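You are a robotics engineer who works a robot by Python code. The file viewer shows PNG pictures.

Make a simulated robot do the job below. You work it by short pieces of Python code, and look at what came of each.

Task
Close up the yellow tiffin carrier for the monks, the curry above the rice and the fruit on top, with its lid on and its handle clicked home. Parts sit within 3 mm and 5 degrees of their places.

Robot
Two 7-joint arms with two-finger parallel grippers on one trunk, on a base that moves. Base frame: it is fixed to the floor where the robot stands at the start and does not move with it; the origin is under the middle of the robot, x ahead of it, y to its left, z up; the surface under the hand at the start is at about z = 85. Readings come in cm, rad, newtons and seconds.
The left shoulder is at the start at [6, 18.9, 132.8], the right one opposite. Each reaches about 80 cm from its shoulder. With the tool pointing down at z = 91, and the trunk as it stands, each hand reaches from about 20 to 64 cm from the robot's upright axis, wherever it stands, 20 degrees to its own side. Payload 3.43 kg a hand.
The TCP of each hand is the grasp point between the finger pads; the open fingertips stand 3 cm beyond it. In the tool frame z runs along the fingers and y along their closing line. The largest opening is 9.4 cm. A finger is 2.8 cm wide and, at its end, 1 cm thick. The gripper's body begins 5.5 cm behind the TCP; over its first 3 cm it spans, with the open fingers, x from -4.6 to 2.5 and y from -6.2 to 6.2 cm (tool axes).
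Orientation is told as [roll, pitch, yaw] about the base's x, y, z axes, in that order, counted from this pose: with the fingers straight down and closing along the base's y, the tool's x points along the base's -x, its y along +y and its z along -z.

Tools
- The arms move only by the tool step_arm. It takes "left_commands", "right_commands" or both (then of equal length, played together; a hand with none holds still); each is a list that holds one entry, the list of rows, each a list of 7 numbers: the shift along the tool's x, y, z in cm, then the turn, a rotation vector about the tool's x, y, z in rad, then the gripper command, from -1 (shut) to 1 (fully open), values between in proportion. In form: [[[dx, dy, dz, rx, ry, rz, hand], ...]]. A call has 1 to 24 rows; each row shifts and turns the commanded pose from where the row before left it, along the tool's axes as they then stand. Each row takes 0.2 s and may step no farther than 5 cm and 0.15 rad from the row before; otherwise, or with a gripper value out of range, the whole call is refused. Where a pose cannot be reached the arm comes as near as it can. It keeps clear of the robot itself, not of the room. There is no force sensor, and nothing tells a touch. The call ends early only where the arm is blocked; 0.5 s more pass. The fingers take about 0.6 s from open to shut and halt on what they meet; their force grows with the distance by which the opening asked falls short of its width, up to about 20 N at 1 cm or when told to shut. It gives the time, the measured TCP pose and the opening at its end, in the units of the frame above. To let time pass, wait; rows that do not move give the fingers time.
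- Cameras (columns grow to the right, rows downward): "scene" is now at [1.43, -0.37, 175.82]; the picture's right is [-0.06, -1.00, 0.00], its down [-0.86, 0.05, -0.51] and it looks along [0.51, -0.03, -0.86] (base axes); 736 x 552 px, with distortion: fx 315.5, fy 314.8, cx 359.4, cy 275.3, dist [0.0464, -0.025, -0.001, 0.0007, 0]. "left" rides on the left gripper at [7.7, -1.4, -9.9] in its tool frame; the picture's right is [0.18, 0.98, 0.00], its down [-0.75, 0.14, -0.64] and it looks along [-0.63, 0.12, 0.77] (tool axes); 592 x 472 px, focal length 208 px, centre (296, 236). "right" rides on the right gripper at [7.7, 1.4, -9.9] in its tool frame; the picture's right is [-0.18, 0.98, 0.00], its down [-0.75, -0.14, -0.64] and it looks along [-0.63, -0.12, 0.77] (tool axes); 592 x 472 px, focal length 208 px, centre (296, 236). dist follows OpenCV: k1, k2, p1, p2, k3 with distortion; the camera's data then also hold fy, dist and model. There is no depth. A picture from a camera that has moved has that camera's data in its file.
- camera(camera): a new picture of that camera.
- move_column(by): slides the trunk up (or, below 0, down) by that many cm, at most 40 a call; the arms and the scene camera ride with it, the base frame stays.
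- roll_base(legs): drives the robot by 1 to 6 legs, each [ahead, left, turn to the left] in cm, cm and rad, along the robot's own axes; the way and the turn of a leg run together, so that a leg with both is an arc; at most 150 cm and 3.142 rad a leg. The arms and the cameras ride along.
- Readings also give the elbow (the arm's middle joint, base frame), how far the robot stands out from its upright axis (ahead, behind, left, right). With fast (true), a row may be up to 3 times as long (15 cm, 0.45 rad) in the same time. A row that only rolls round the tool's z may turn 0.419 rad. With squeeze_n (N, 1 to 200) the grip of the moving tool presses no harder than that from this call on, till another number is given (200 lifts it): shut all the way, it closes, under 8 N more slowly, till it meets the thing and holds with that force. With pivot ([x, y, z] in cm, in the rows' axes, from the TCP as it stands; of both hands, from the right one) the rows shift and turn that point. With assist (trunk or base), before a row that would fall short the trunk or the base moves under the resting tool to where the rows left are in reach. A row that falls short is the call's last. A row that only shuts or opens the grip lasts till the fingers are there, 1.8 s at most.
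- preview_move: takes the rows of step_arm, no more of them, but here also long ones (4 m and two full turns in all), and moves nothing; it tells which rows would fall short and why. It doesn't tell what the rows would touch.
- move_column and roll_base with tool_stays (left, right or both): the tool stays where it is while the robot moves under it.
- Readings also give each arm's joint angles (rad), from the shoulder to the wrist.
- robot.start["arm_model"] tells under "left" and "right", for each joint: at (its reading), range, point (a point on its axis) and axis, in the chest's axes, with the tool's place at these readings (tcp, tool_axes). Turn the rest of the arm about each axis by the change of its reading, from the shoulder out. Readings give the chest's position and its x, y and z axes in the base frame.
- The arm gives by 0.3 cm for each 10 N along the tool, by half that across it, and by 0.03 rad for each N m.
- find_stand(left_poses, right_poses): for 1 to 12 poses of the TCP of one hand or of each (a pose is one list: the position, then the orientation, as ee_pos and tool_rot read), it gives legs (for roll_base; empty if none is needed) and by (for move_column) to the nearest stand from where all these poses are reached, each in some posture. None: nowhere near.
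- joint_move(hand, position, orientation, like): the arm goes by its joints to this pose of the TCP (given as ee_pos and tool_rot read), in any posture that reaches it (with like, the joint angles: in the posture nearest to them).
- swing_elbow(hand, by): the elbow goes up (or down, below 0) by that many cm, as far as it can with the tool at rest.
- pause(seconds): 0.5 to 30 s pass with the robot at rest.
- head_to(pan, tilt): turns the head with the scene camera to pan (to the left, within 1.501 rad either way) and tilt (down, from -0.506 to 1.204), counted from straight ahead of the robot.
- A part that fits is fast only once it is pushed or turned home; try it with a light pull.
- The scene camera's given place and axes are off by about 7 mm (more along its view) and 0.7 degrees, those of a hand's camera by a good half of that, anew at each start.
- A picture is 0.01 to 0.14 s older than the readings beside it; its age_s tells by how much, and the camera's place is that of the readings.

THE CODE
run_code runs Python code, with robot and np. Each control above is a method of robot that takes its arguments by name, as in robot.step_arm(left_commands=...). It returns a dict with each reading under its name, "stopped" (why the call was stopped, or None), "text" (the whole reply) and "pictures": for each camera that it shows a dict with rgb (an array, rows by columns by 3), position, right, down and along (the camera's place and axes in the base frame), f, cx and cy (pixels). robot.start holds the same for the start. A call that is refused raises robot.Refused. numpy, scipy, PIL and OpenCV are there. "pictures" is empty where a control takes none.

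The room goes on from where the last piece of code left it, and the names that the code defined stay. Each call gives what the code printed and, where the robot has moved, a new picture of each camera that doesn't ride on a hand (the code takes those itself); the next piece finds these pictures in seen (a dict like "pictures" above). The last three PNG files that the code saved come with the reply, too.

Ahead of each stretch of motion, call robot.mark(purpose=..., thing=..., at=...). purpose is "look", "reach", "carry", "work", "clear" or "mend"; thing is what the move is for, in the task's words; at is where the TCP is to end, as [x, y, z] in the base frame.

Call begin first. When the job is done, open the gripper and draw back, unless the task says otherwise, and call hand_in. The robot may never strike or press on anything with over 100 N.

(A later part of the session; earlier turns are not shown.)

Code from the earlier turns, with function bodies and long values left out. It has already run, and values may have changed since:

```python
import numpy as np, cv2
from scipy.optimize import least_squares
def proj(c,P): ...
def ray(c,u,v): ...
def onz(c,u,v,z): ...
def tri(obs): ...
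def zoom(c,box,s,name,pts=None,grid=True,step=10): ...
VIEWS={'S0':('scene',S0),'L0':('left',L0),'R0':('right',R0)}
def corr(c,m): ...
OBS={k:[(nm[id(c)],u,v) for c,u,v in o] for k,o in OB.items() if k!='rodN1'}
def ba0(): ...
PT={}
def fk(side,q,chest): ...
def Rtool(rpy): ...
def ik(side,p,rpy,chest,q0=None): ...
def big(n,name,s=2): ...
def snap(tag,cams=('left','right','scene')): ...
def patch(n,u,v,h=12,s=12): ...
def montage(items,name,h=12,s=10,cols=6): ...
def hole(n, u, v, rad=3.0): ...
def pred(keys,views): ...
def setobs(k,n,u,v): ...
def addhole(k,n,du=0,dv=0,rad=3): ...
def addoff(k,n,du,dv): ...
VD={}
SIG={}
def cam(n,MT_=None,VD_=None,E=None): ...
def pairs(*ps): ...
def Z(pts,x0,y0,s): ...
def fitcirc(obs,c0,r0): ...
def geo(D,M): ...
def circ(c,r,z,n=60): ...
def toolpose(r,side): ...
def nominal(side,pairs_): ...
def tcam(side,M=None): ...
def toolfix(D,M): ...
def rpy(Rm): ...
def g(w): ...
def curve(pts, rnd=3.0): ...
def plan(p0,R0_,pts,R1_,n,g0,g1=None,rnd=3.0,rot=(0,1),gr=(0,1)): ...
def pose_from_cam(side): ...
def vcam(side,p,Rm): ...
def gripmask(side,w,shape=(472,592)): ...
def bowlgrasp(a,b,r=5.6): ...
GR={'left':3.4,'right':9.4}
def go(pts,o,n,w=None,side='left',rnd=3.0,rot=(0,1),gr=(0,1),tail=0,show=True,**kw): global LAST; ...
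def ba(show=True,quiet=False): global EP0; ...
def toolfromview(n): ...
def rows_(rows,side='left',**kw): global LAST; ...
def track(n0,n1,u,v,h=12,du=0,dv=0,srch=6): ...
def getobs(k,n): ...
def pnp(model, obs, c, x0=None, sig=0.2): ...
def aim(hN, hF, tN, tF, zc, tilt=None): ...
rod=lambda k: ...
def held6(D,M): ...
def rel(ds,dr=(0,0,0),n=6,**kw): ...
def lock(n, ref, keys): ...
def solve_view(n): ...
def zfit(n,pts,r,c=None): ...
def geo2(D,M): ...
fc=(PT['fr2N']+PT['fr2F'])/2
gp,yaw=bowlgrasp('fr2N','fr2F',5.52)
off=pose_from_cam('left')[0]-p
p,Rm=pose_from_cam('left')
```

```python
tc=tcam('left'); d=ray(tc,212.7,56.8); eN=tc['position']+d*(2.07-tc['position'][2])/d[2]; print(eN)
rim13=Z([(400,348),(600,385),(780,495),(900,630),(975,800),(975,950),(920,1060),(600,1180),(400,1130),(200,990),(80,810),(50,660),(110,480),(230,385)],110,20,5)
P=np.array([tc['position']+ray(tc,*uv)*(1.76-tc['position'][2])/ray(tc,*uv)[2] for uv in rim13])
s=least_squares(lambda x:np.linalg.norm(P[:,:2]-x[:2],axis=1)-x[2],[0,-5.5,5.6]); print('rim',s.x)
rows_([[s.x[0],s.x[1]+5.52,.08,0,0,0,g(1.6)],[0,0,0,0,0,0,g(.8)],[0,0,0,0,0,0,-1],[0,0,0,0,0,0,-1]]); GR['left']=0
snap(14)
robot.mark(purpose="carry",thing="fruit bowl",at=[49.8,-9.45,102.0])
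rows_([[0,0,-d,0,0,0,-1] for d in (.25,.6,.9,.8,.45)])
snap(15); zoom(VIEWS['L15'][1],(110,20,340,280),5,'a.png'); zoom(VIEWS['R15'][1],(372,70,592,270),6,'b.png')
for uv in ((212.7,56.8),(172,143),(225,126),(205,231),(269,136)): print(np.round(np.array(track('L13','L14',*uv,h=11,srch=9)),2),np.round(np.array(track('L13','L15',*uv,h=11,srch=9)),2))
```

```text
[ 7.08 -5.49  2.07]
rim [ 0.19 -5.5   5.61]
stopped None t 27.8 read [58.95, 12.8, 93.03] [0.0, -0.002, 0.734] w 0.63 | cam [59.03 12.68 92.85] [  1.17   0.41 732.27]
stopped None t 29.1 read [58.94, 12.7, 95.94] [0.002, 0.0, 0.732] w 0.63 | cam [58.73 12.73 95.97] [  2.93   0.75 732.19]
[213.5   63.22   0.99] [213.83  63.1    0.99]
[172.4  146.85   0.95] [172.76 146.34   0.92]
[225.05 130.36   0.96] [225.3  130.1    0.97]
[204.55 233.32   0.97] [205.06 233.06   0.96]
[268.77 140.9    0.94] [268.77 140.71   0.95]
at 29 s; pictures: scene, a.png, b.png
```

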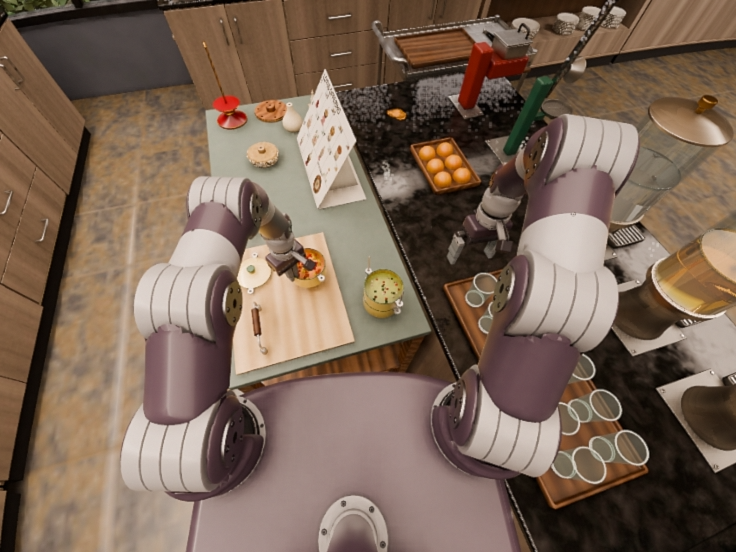

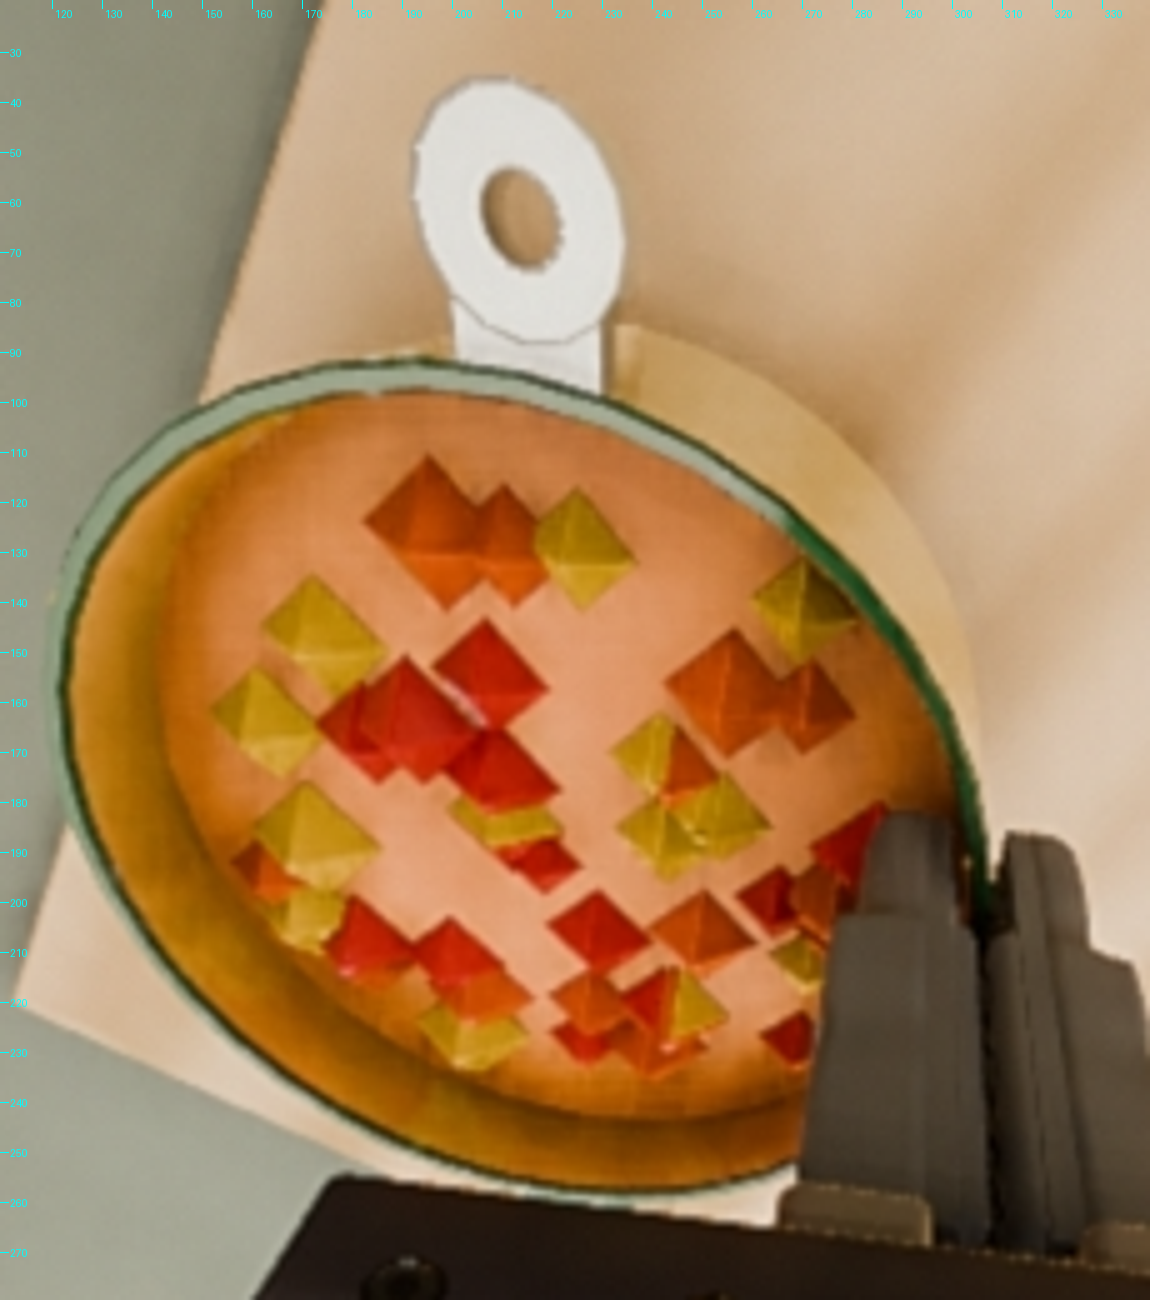

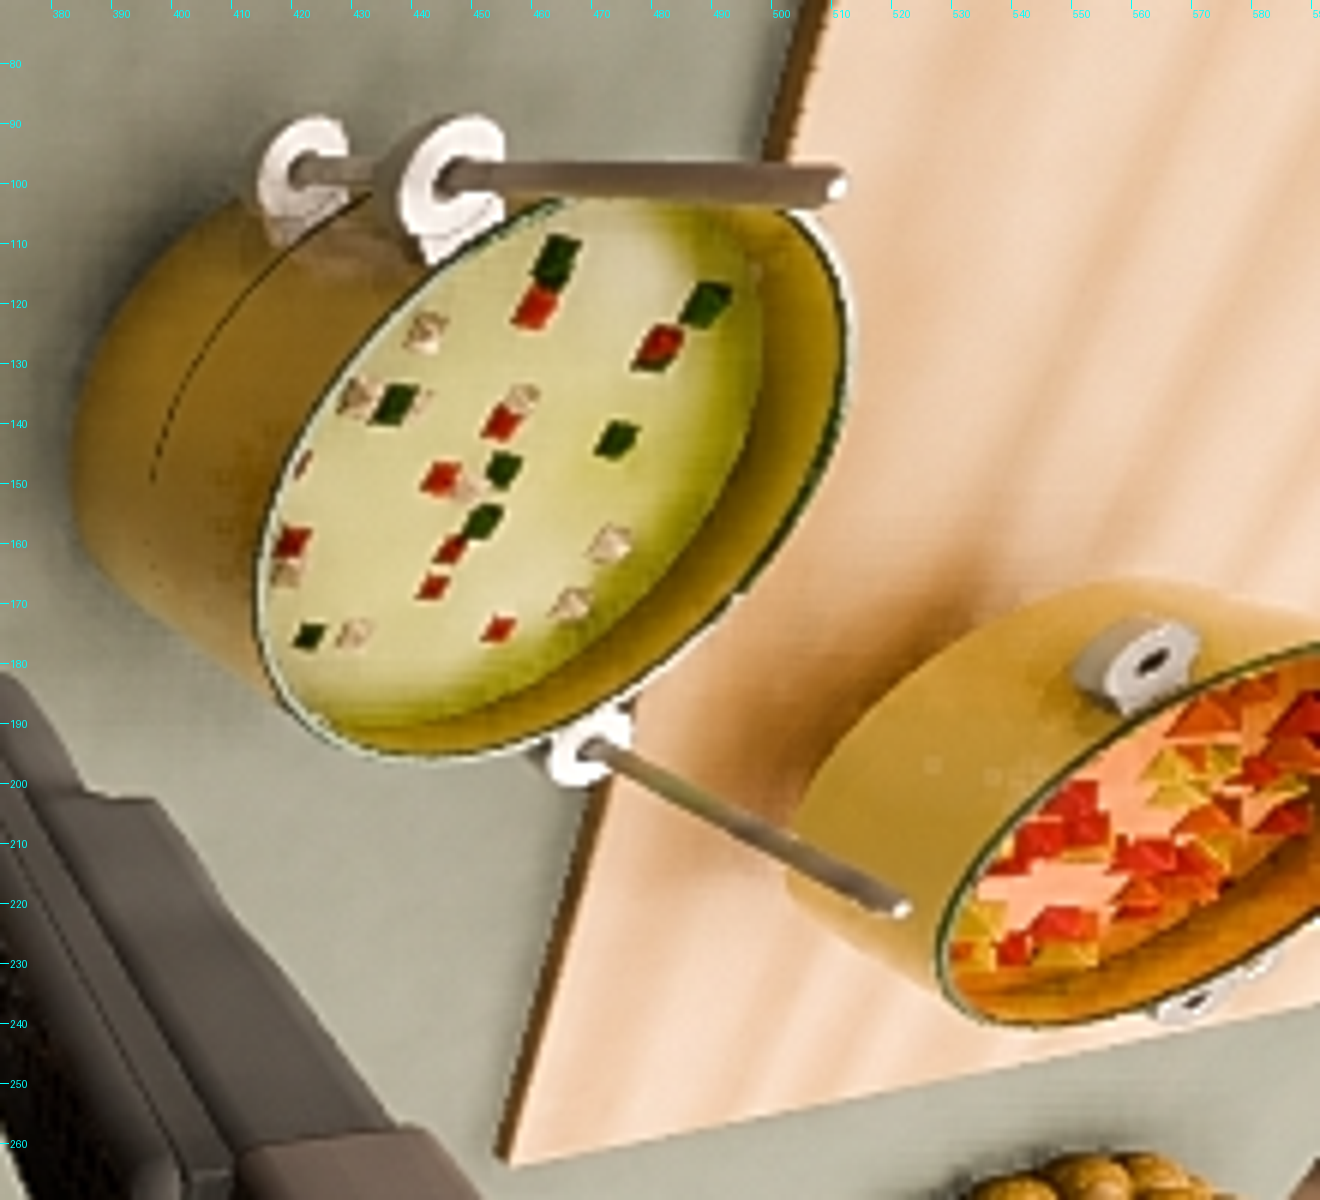

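```python
d=ray(tc,213.83,63.1); hN=tc['position']+d*(2.03-tc['position'][2])/d[2]; hF=np.array([hN[0]-13.82,-5.46,2.0]); print(hN,hF)
tp,yaw=aim(hN,hF,PT['r2N1'],PT['r2F1'],104.3); print(tp,yaw)
pts=[np.array([57.5,9.5,112.2]),np.array([tp[0],tp[1],112.2]),np.array([tp[0],tp[1],108]),tp]
go(pts,[-.004,0,yaw],22,rnd=7,rot=(.1,.75))
snap(16); zoom(VIEWS['R16'][1],(392,50,592,280),6,'b.png')
p,Rm=pose_from_cam('left'); PT['h16N']=p+Rm@hN; PT['h16F']=p+Rm@hF
zoom(VIEWS['L16'][1],(180,25,290,105),11,'a.png',proj(cam('L16'),[PT['c2N'],PT['r2N1']]))
montage(pred(['c2N','h16N','brdNR','brdNL','hanN','hanF'],['L16'])+pred(['c2N','r2N1','h16N','h16F','brdFR','lidF'],['R16']),'c.png',h=14,s=10,cols=4)
```

```text
[ 6.87 -5.45  2.03] [-6.95 -5.46  2.  ]
[ 49.83  -9.52 106.31] 0.6192932923449194
stopped None t 33.9 read [50.0, -9.61, 106.38] [-0.008, 0.0, 0.621] w 0.63 | cam [ 49.92  -9.59 106.4 ] [ -7.55   0.51 620.92] err [ 0.08 -0.07  0.08]
at 34 s; pictures: scene, b.png, a.png, c.png
```

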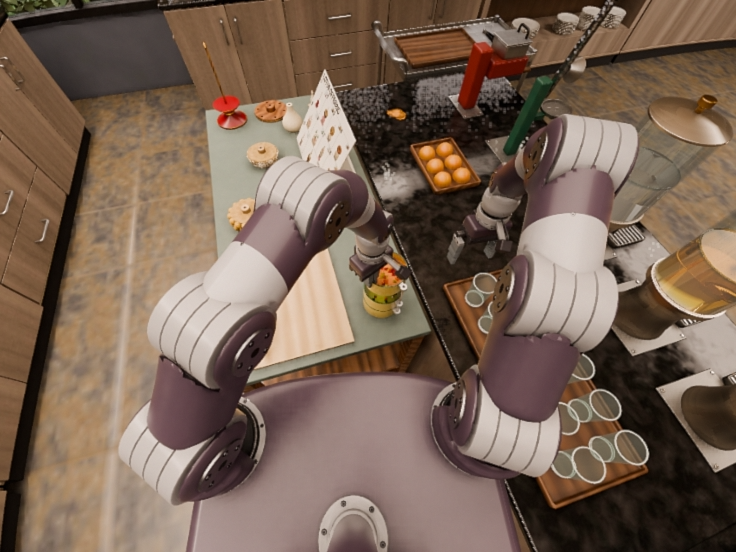

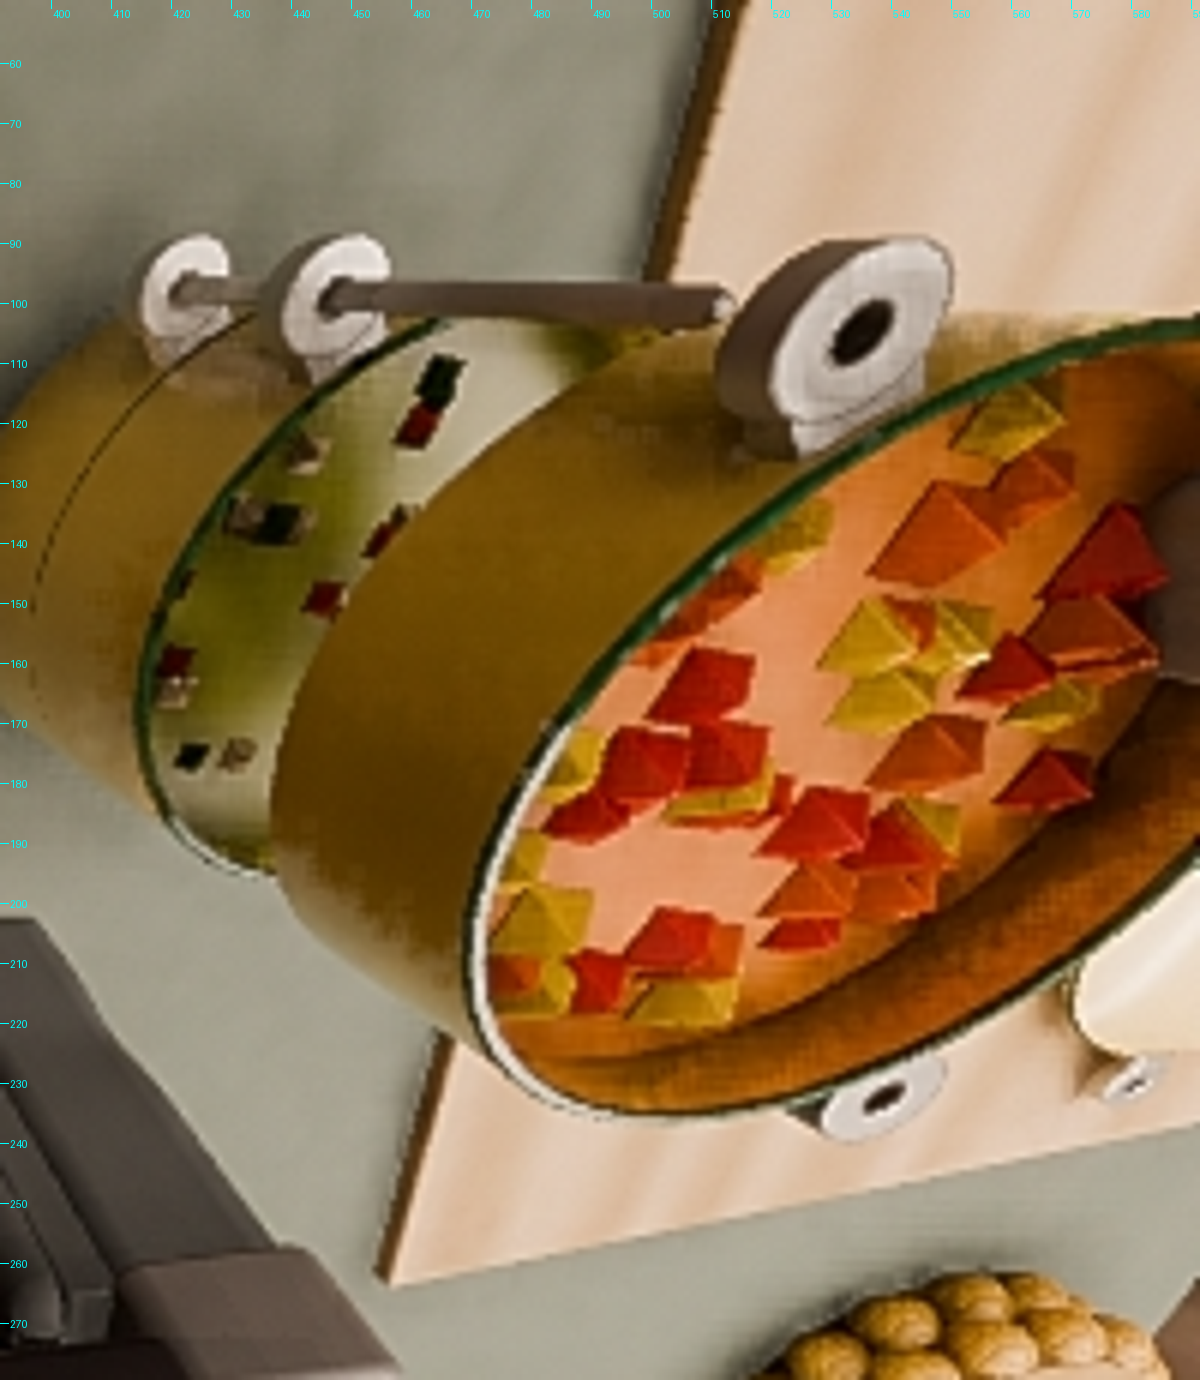

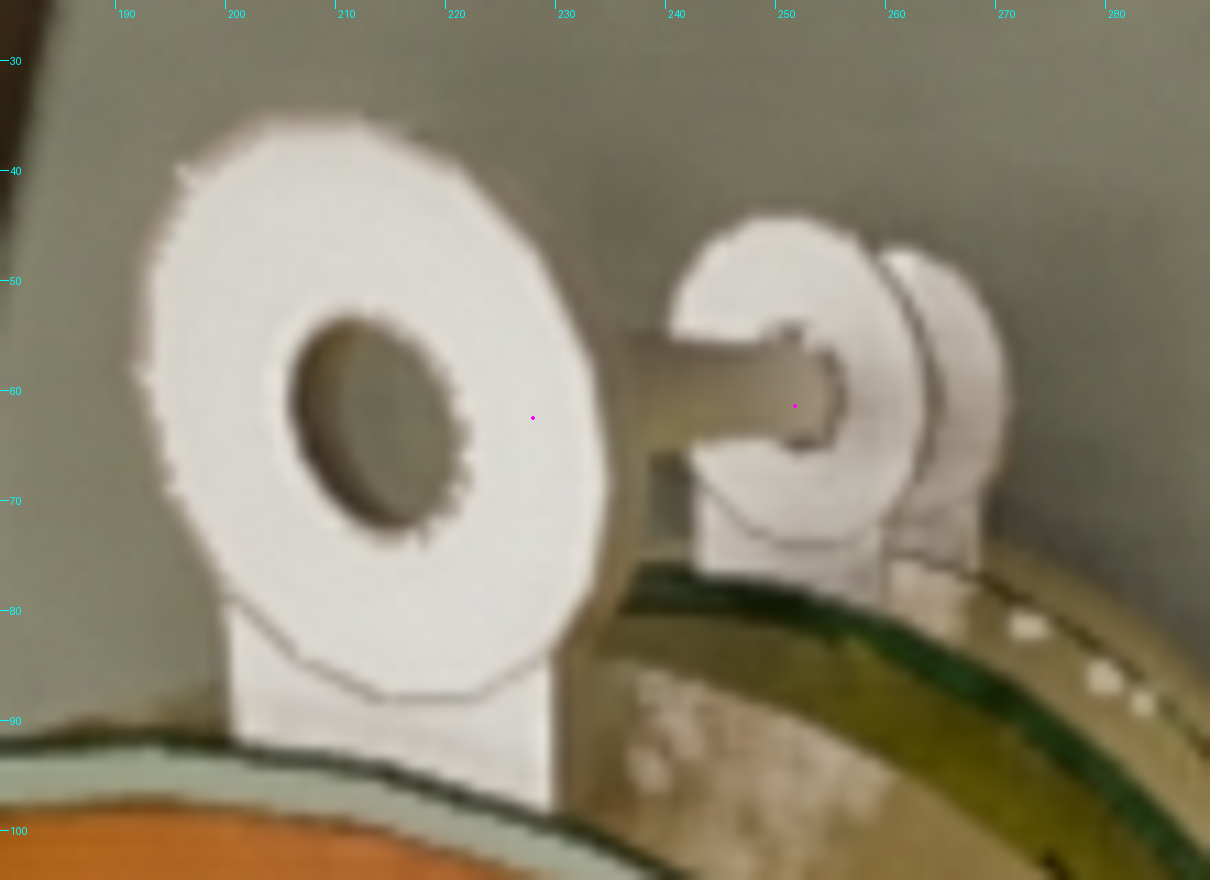

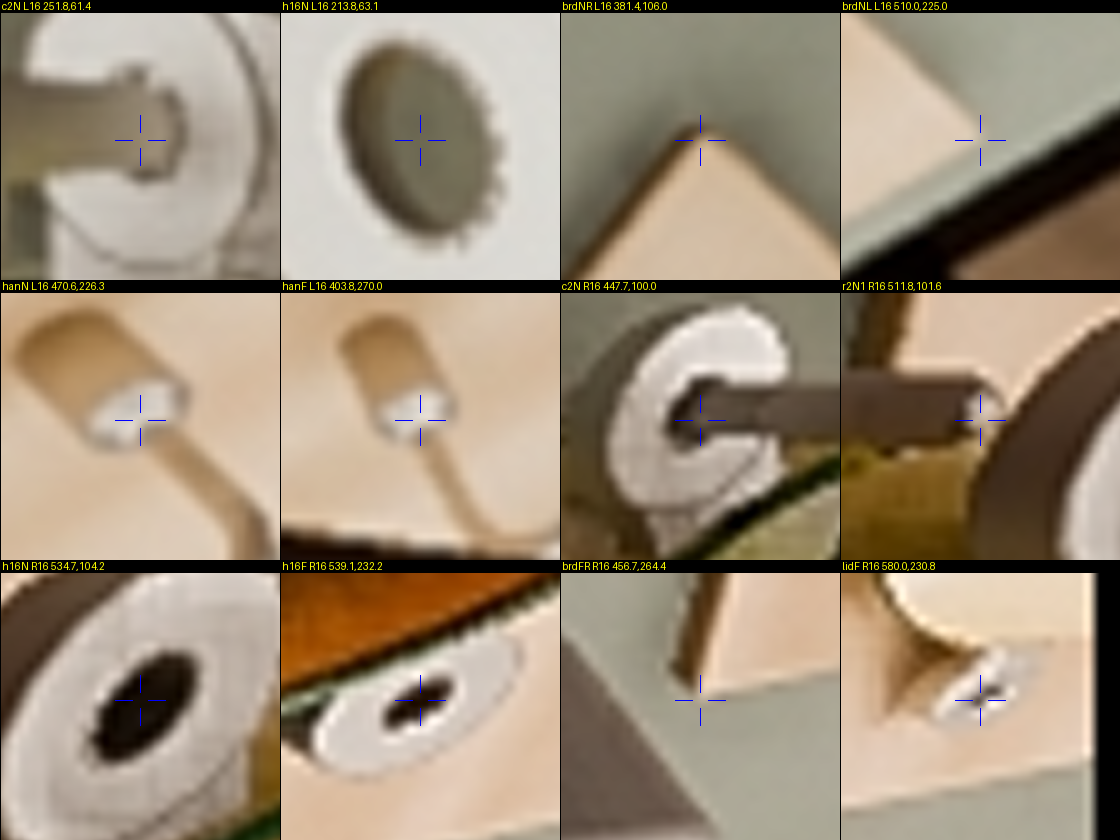

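```python
for k,n,du,dv in [('c2N','L16',.2,-1.5),('h16N','L16',0,0),('brdNR','L16',.3,-.7),('brdNL','L16',.2,.2),('hanN','L16',-.2,-.8),('hanF','L16',-.4,-.8),
 ('c2N','R16',.3,-.9),('r2N1','R16',.1,-.9),('h16N','R16',.4,.5),('h16F','R16',-.2,.2),('brdFR','R16',0,-1.0),('lidF','R16',.2,-.5)]: addoff(k,n,du,dv)
OBS['h16F'].append(('L16',*proj(tcam('left'),hF)[0])); SIG[('h16F','L16')]=1.0
def held16(D,M): return [(np.linalg.norm(D['h16F']-D['h16N'])-np.linalg.norm(D['curF']-D['curN']))/.02]
EXTRA=[geo,toolfix,held6,geo2,held16]
ba(['r2N1','r2F1','c2N','h16N','h16F','hanN','hanF'])
p,Rm=toolfromview('L16'); print(p,rpy(Rm)*1000,VD['L16'],VD['R16'])
for a,b in(('h16N','r2N1'),('h16F','r2F1')): print(a,'rod-ear base',PT[b]-PT[a],'ear in tool',Rm.T@(PT[a]-p))
```

```text
left [-0.34  0.06 -0.19] [-0.49 -0.17 -0.09] sd [0.02 0.04 0.09] [0.08 0.06 0.06]
right [ 0.2  -0.47 -0.37] [0.23 0.02 0.07] sd [0.02 0.04 0.09] [0.07 0.05 0.05]
cost 85.2 dof 337
hanN [38.41 20.85 87.91] [0.07 0.12 0.16] S0(-0.1,-0.8) L0(0.3,-0.1) R0(-0.7,-0.5) L6(0.2,0.2) L10(-0.2,0.1) L16(0.3,0.3)
hanF [51.88 23.91 87.94] [0.07 0.08 0.13] L2(0.2,0.0) R0(-0.5,0.5) L3(0.1,-0.2) L6(0.1,0.1) L12(-0.2,-0.2) L16(0.4,0.4)
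r2N1 [ 47.39 -17.95 102.47] [0.05 0.04 0.1 ] L10(-0.0,-0.0) R10(-0.1,0.1) R11(0.0,0.1) R16(0.1,0.0)
c2N [ 47.43 -17.99  94.97] [0.05 0.04 0.1 ] L10(0.0,-0.1) R10(0.0,-0.1) R11(0.1,-0.0) S12(-0.1,-0.1) L16(0.0,0.0) R16(-0.1,0.1)
r2F1 [ 58.65  -9.94 102.49] [0.05 0.05 0.1 ] R10(-0.1,0.0) R11(-0.1,-0.0)
h16N [ 47.57 -17.99 104.43] [0.05 0.04 0.1 ] L16(-0.0,0.1) R16(-0.0,-0.1)
h16F [ 58.83  -9.99 104.45] [0.06 0.05 0.1 ] R16(0.0,-0.0) L16(-0.4,-0.2)
[ 49.97  -9.56 106.42] [ -7.43   0.13 621.47] [-0.02  0.06  0.02 -0.    0.   -0.  ] [-0.    0.02 -0.01 -0.   -0.    0.  ]
h16N rod-ear base [-0.18  0.05 -1.96] ear in tool [ 6.86 -5.45  2.03]
h16F rod-ear base [-0.19  0.05 -1.96] ear in tool [-6.95 -5.49  2.01]
at 34 s; pictures: none, as the robot has not moved
```

```python
rel([[-.17,.05,-.5],[-.17,.05,-2.8]],n=8,rnd=.3)
snap(17); zoom(VIEWS['L17'][1],(110,20,330,280),4,'a.png'); zoom(VIEWS['R17'][1],(392,50,592,280),6,'b.png')
```

```text
stopped None t 35.7 read [49.93, -9.36, 103.44] [-0.008, 0.0, 0.621] w 0.63 | cam [ 49.72  -9.4  103.52] [ -6.79  -0.94 623.55] err [-0.03  0.14 -0.08]
at 36 s; pictures: scene, a.png, b.png
```

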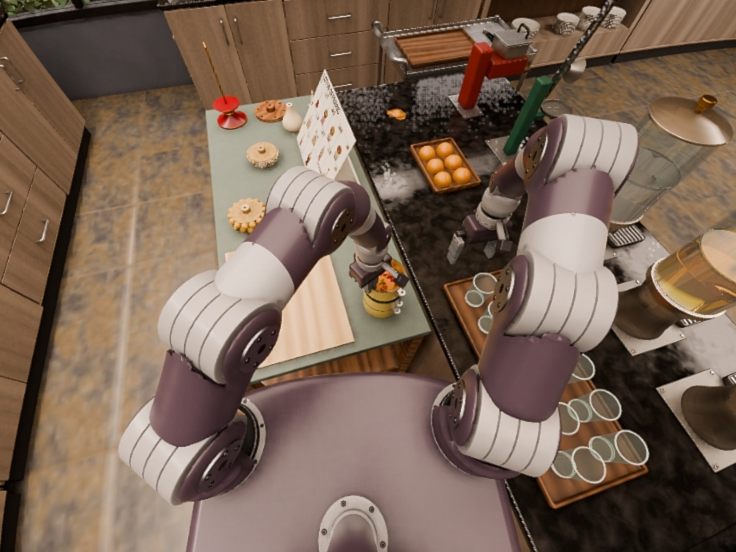

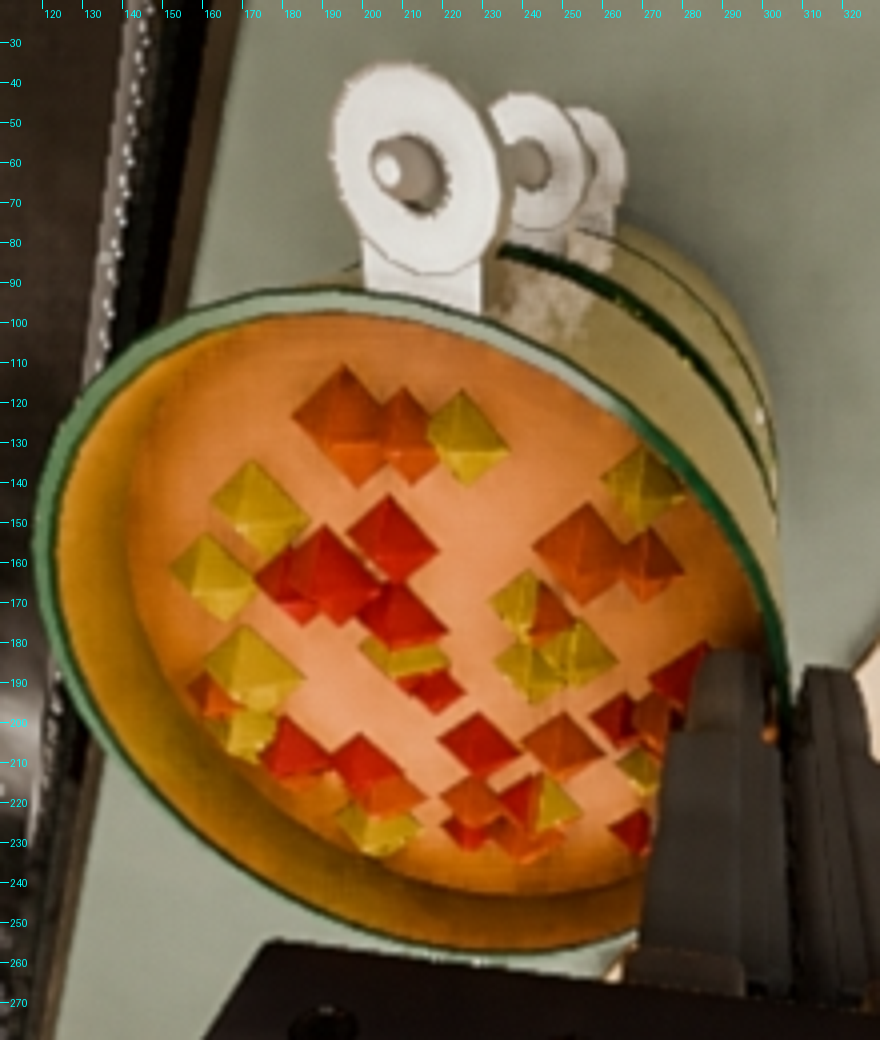

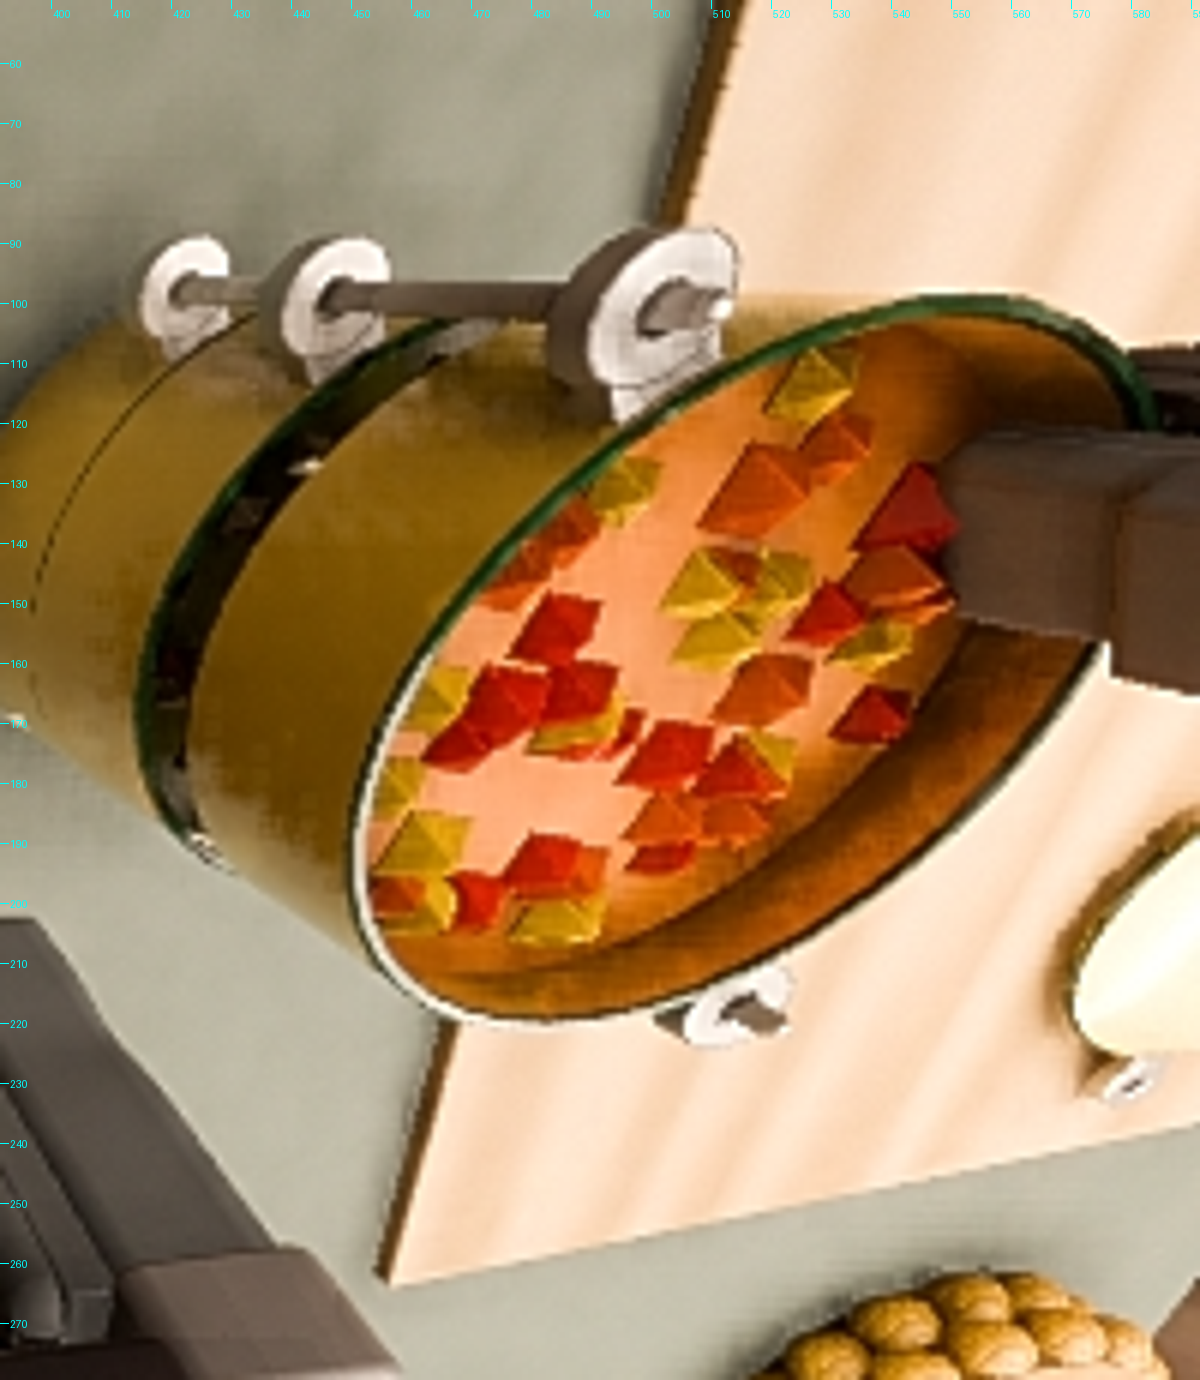

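```python
rel([[-.03,-.02,-1.48]],n=6)
snap(18); zoom(VIEWS['L18'][1],(110,20,330,280),4,'a.png'); zoom(VIEWS['R18'][1],(372,70,572,250),6,'b.png')
for uv in ((172.7,146.3),(225.3,130.1),(205,233)): print(np.round(np.array(track('L17','L18',*uv,h=10,srch=4))-[*uv,0],2))
```

```text
stopped None t 37.3 read [49.97, -9.51, 101.98] [-0.008, -0.002, 0.621] w 0.63 | cam [ 49.79  -9.46 102.05] [ -8.37   0.33 623.4 ] err [ 0.1  -0.04  0.01]
[0.04 0.1  0.98]
[-0.09  0.03  0.99]
[0.01 0.05 0.99]
at 37 s; pictures: scene, a.png, b.png
```

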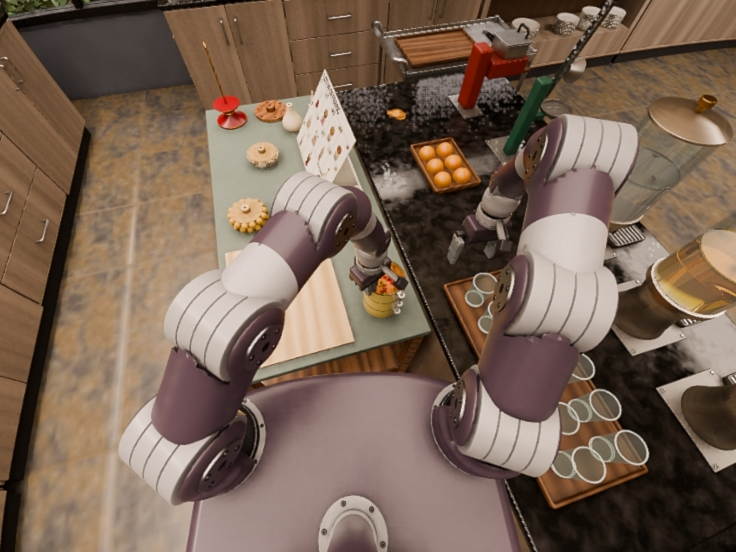

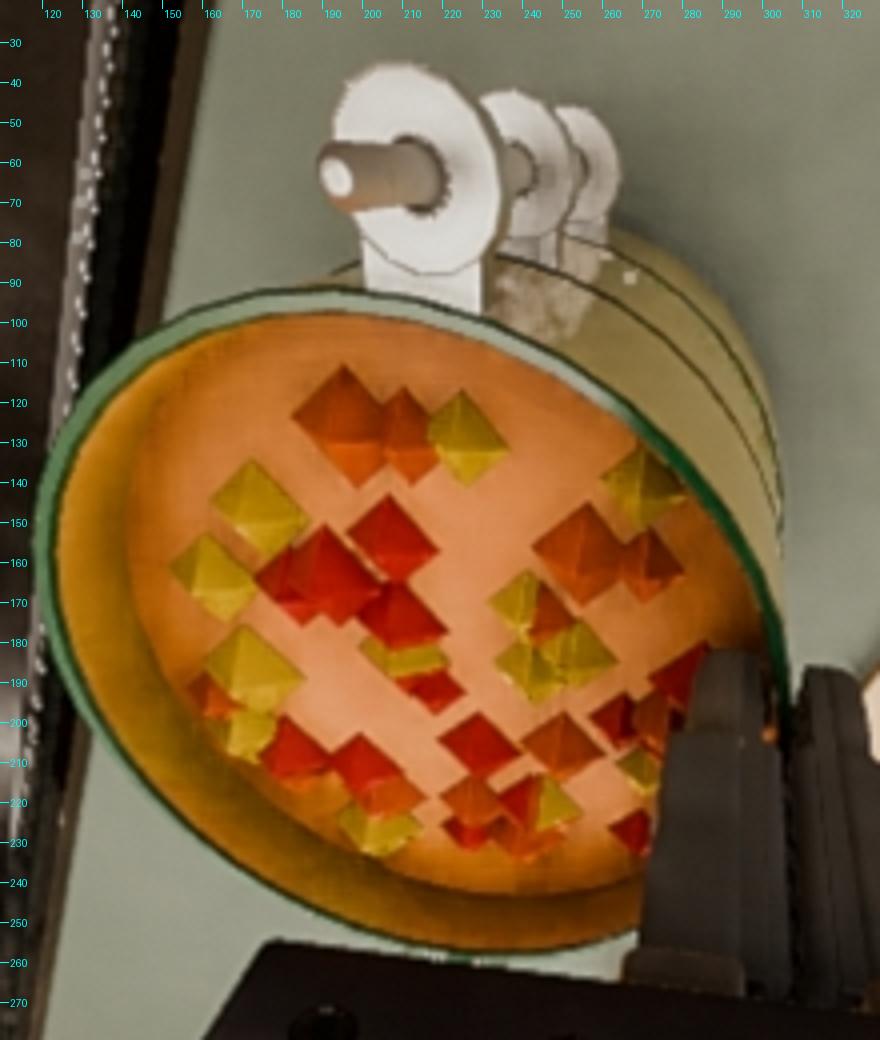

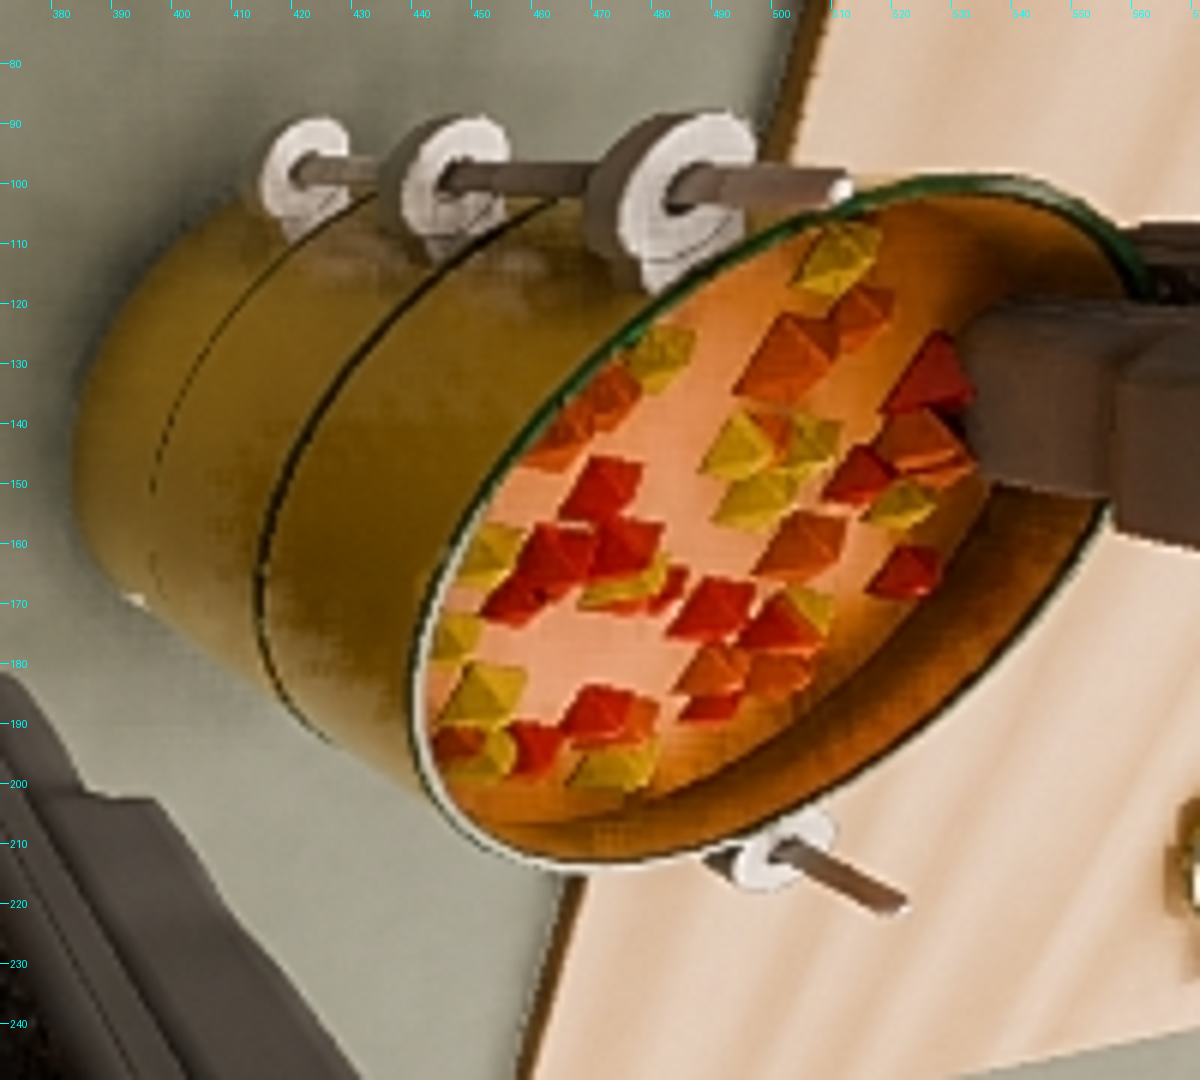

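```python
p0,_=pose_from_cam('left')
robot.mark(purpose="clear",thing="fruit bowl",at=[float(p0[0]),float(p0[1]),float(p0[2]+3.6)])
rows_([[0,0,.16,0,0,0,-1],[0,0,0,0,0,0,-1],[0,0,0,0,0,0,g(1.4)],[0,0,0,0,0,0,g(2.6)],[0,0,-.4,0,0,0,g(2.6)],[0,0,-1.2,0,0,0,g(2.6)],[0,0,-1.4,0,0,0,g(2.6)],[0,0,-.8,0,0,0,g(2.6)]]); GR['left']=2.6
snap(19)
lc=(PT['lidN']+PT['lidF'])/2; d=PT['lidF']-PT['lidN']; yaw=np.arctan2(d[1],d[0]); print(lc,yaw,PT['knob'])
robot.mark(purpose="reach",thing="lid",at=[float(lc[0]),float(lc[1]),90.7])
go([np.array([lc[0]-3,lc[1]-7,104]),np.array([lc[0],lc[1],95.5])],[0,0,yaw],15,w=4.4,rnd=9,rot=(.1,.9),gr=(.3,.8))
snap(20); big('L20','a.png'); zoom(VIEWS['R20'][1],(372,70,592,270),6,'b.png'); big('L19','c.png')
```

```text
stopped None t 39.5 read [49.82, -9.52, 105.84] [-0.01, -0.008, 0.621] w 2.57 | cam [ 49.78  -9.49 105.74] [ -7.77  -5.97 621.72]
[64.77 26.99 86.92] 0.015052351000687832 [64.56 26.86 89.36]
stopped None t 43.1 read [64.89, 27.11, 95.3] [-0.008, -0.001, 0.014] w 4.39 | cam [65.03 27.17 95.27] [-6.87  0.68 14.2 ] err [ 0.26  0.18 -0.23]
at 43 s; pictures: scene, a.png, b.png, c.png
```

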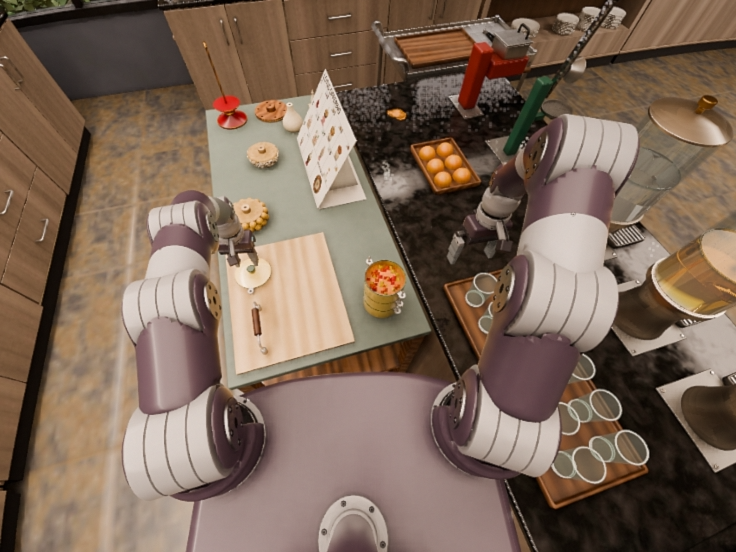

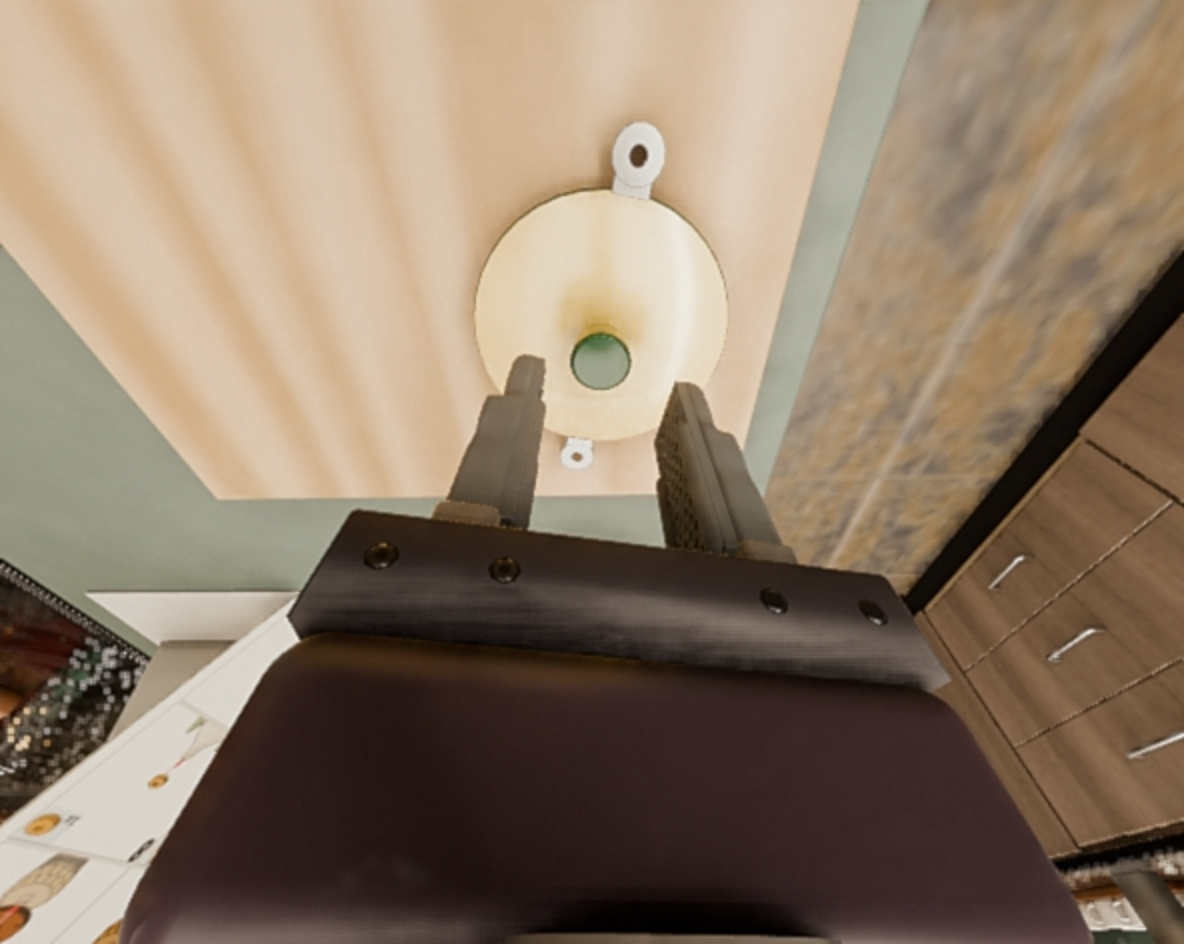

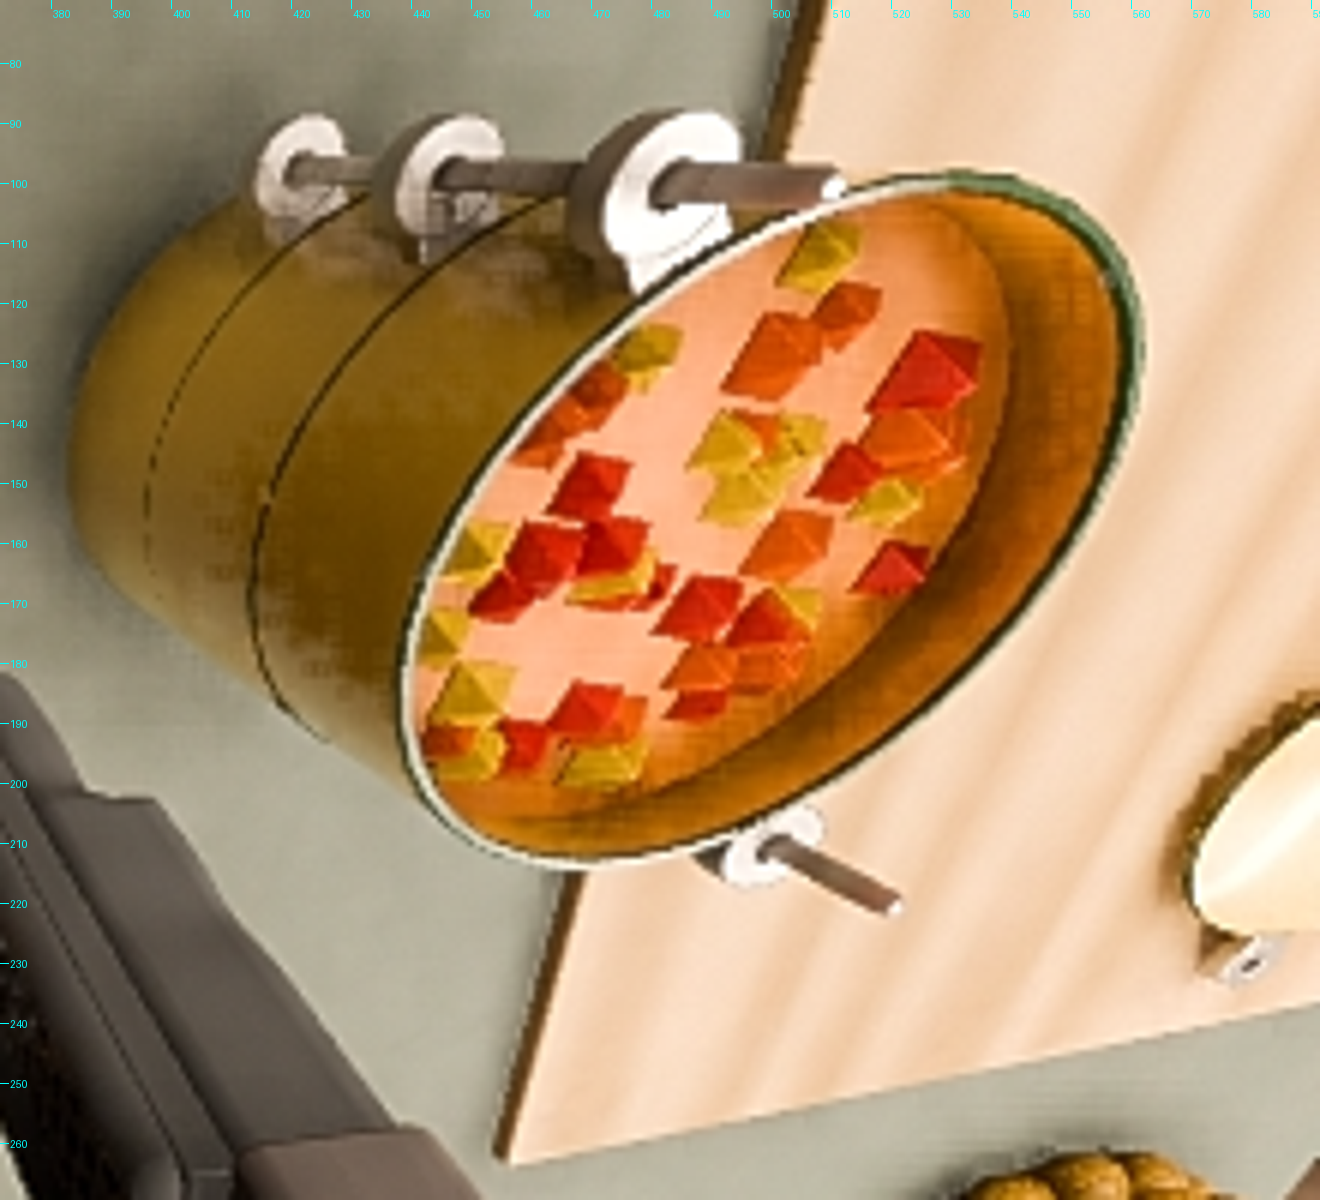

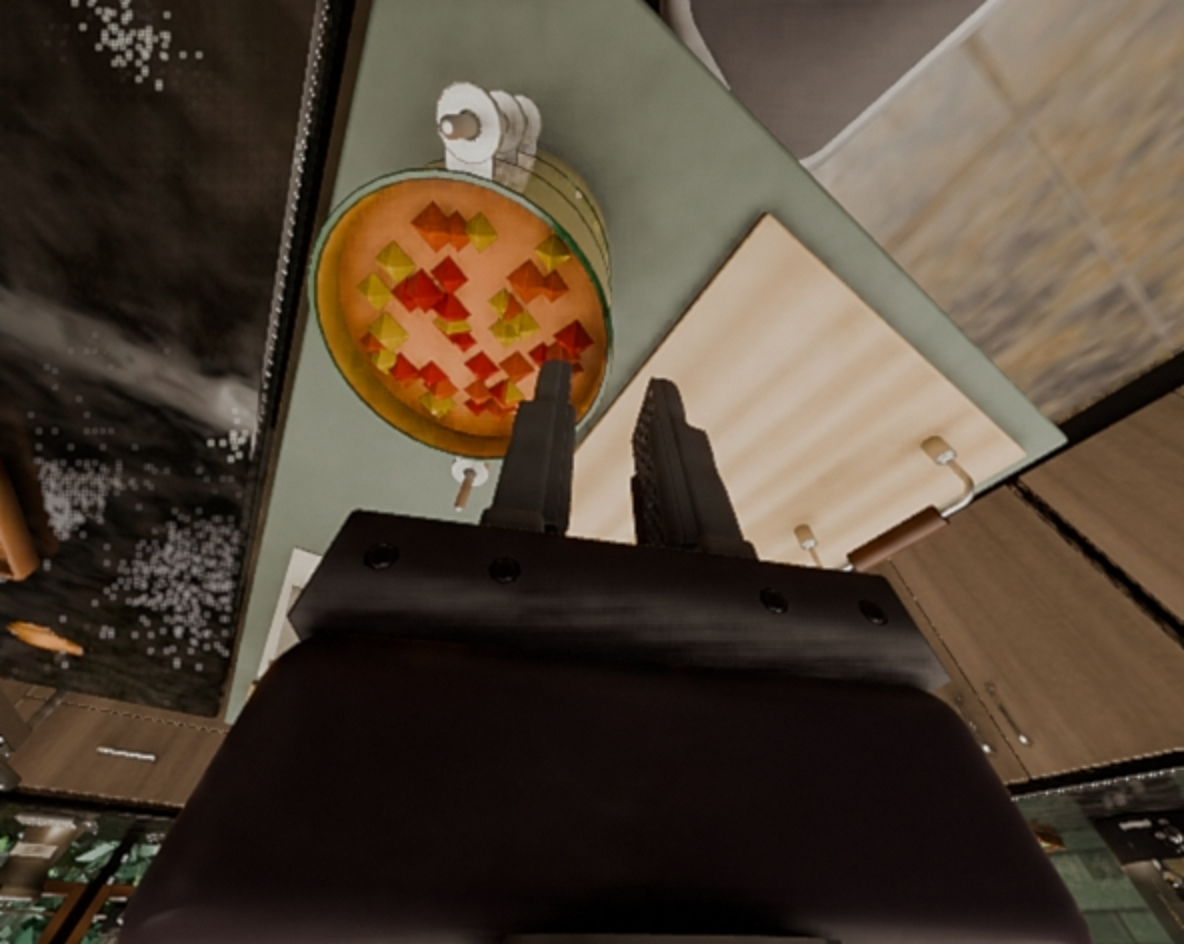

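```python
for a,b in(('r2N1','r3N1'),('r2F1','r3F1')): PT[b]=PT[a].copy()
PT['f3N']=PT['c2N']+[0,0,5.05]; PT['f3F']=PT['c2F']+[0,0,5.05]
montage(pred(['r3N1','r3F1','f3N','f3F','brdNR','hanN'],['L19'])+pred(['r3N1','r3F1','f3N','f3F','lidF','brdFR'],['R20'])+pred(['lidN','lidF','knob','brdFR'],['L20']),'a.png',h=18,s=7,cols=6)
zoom(VIEWS['L20'][1],(225,50,380,250),7,'b.png')
zoom(VIEWS['L2'][1],(360,205,455,290),12,'c.png')
```

```text
at 43 s; pictures: a.png, b.png, c.png
```

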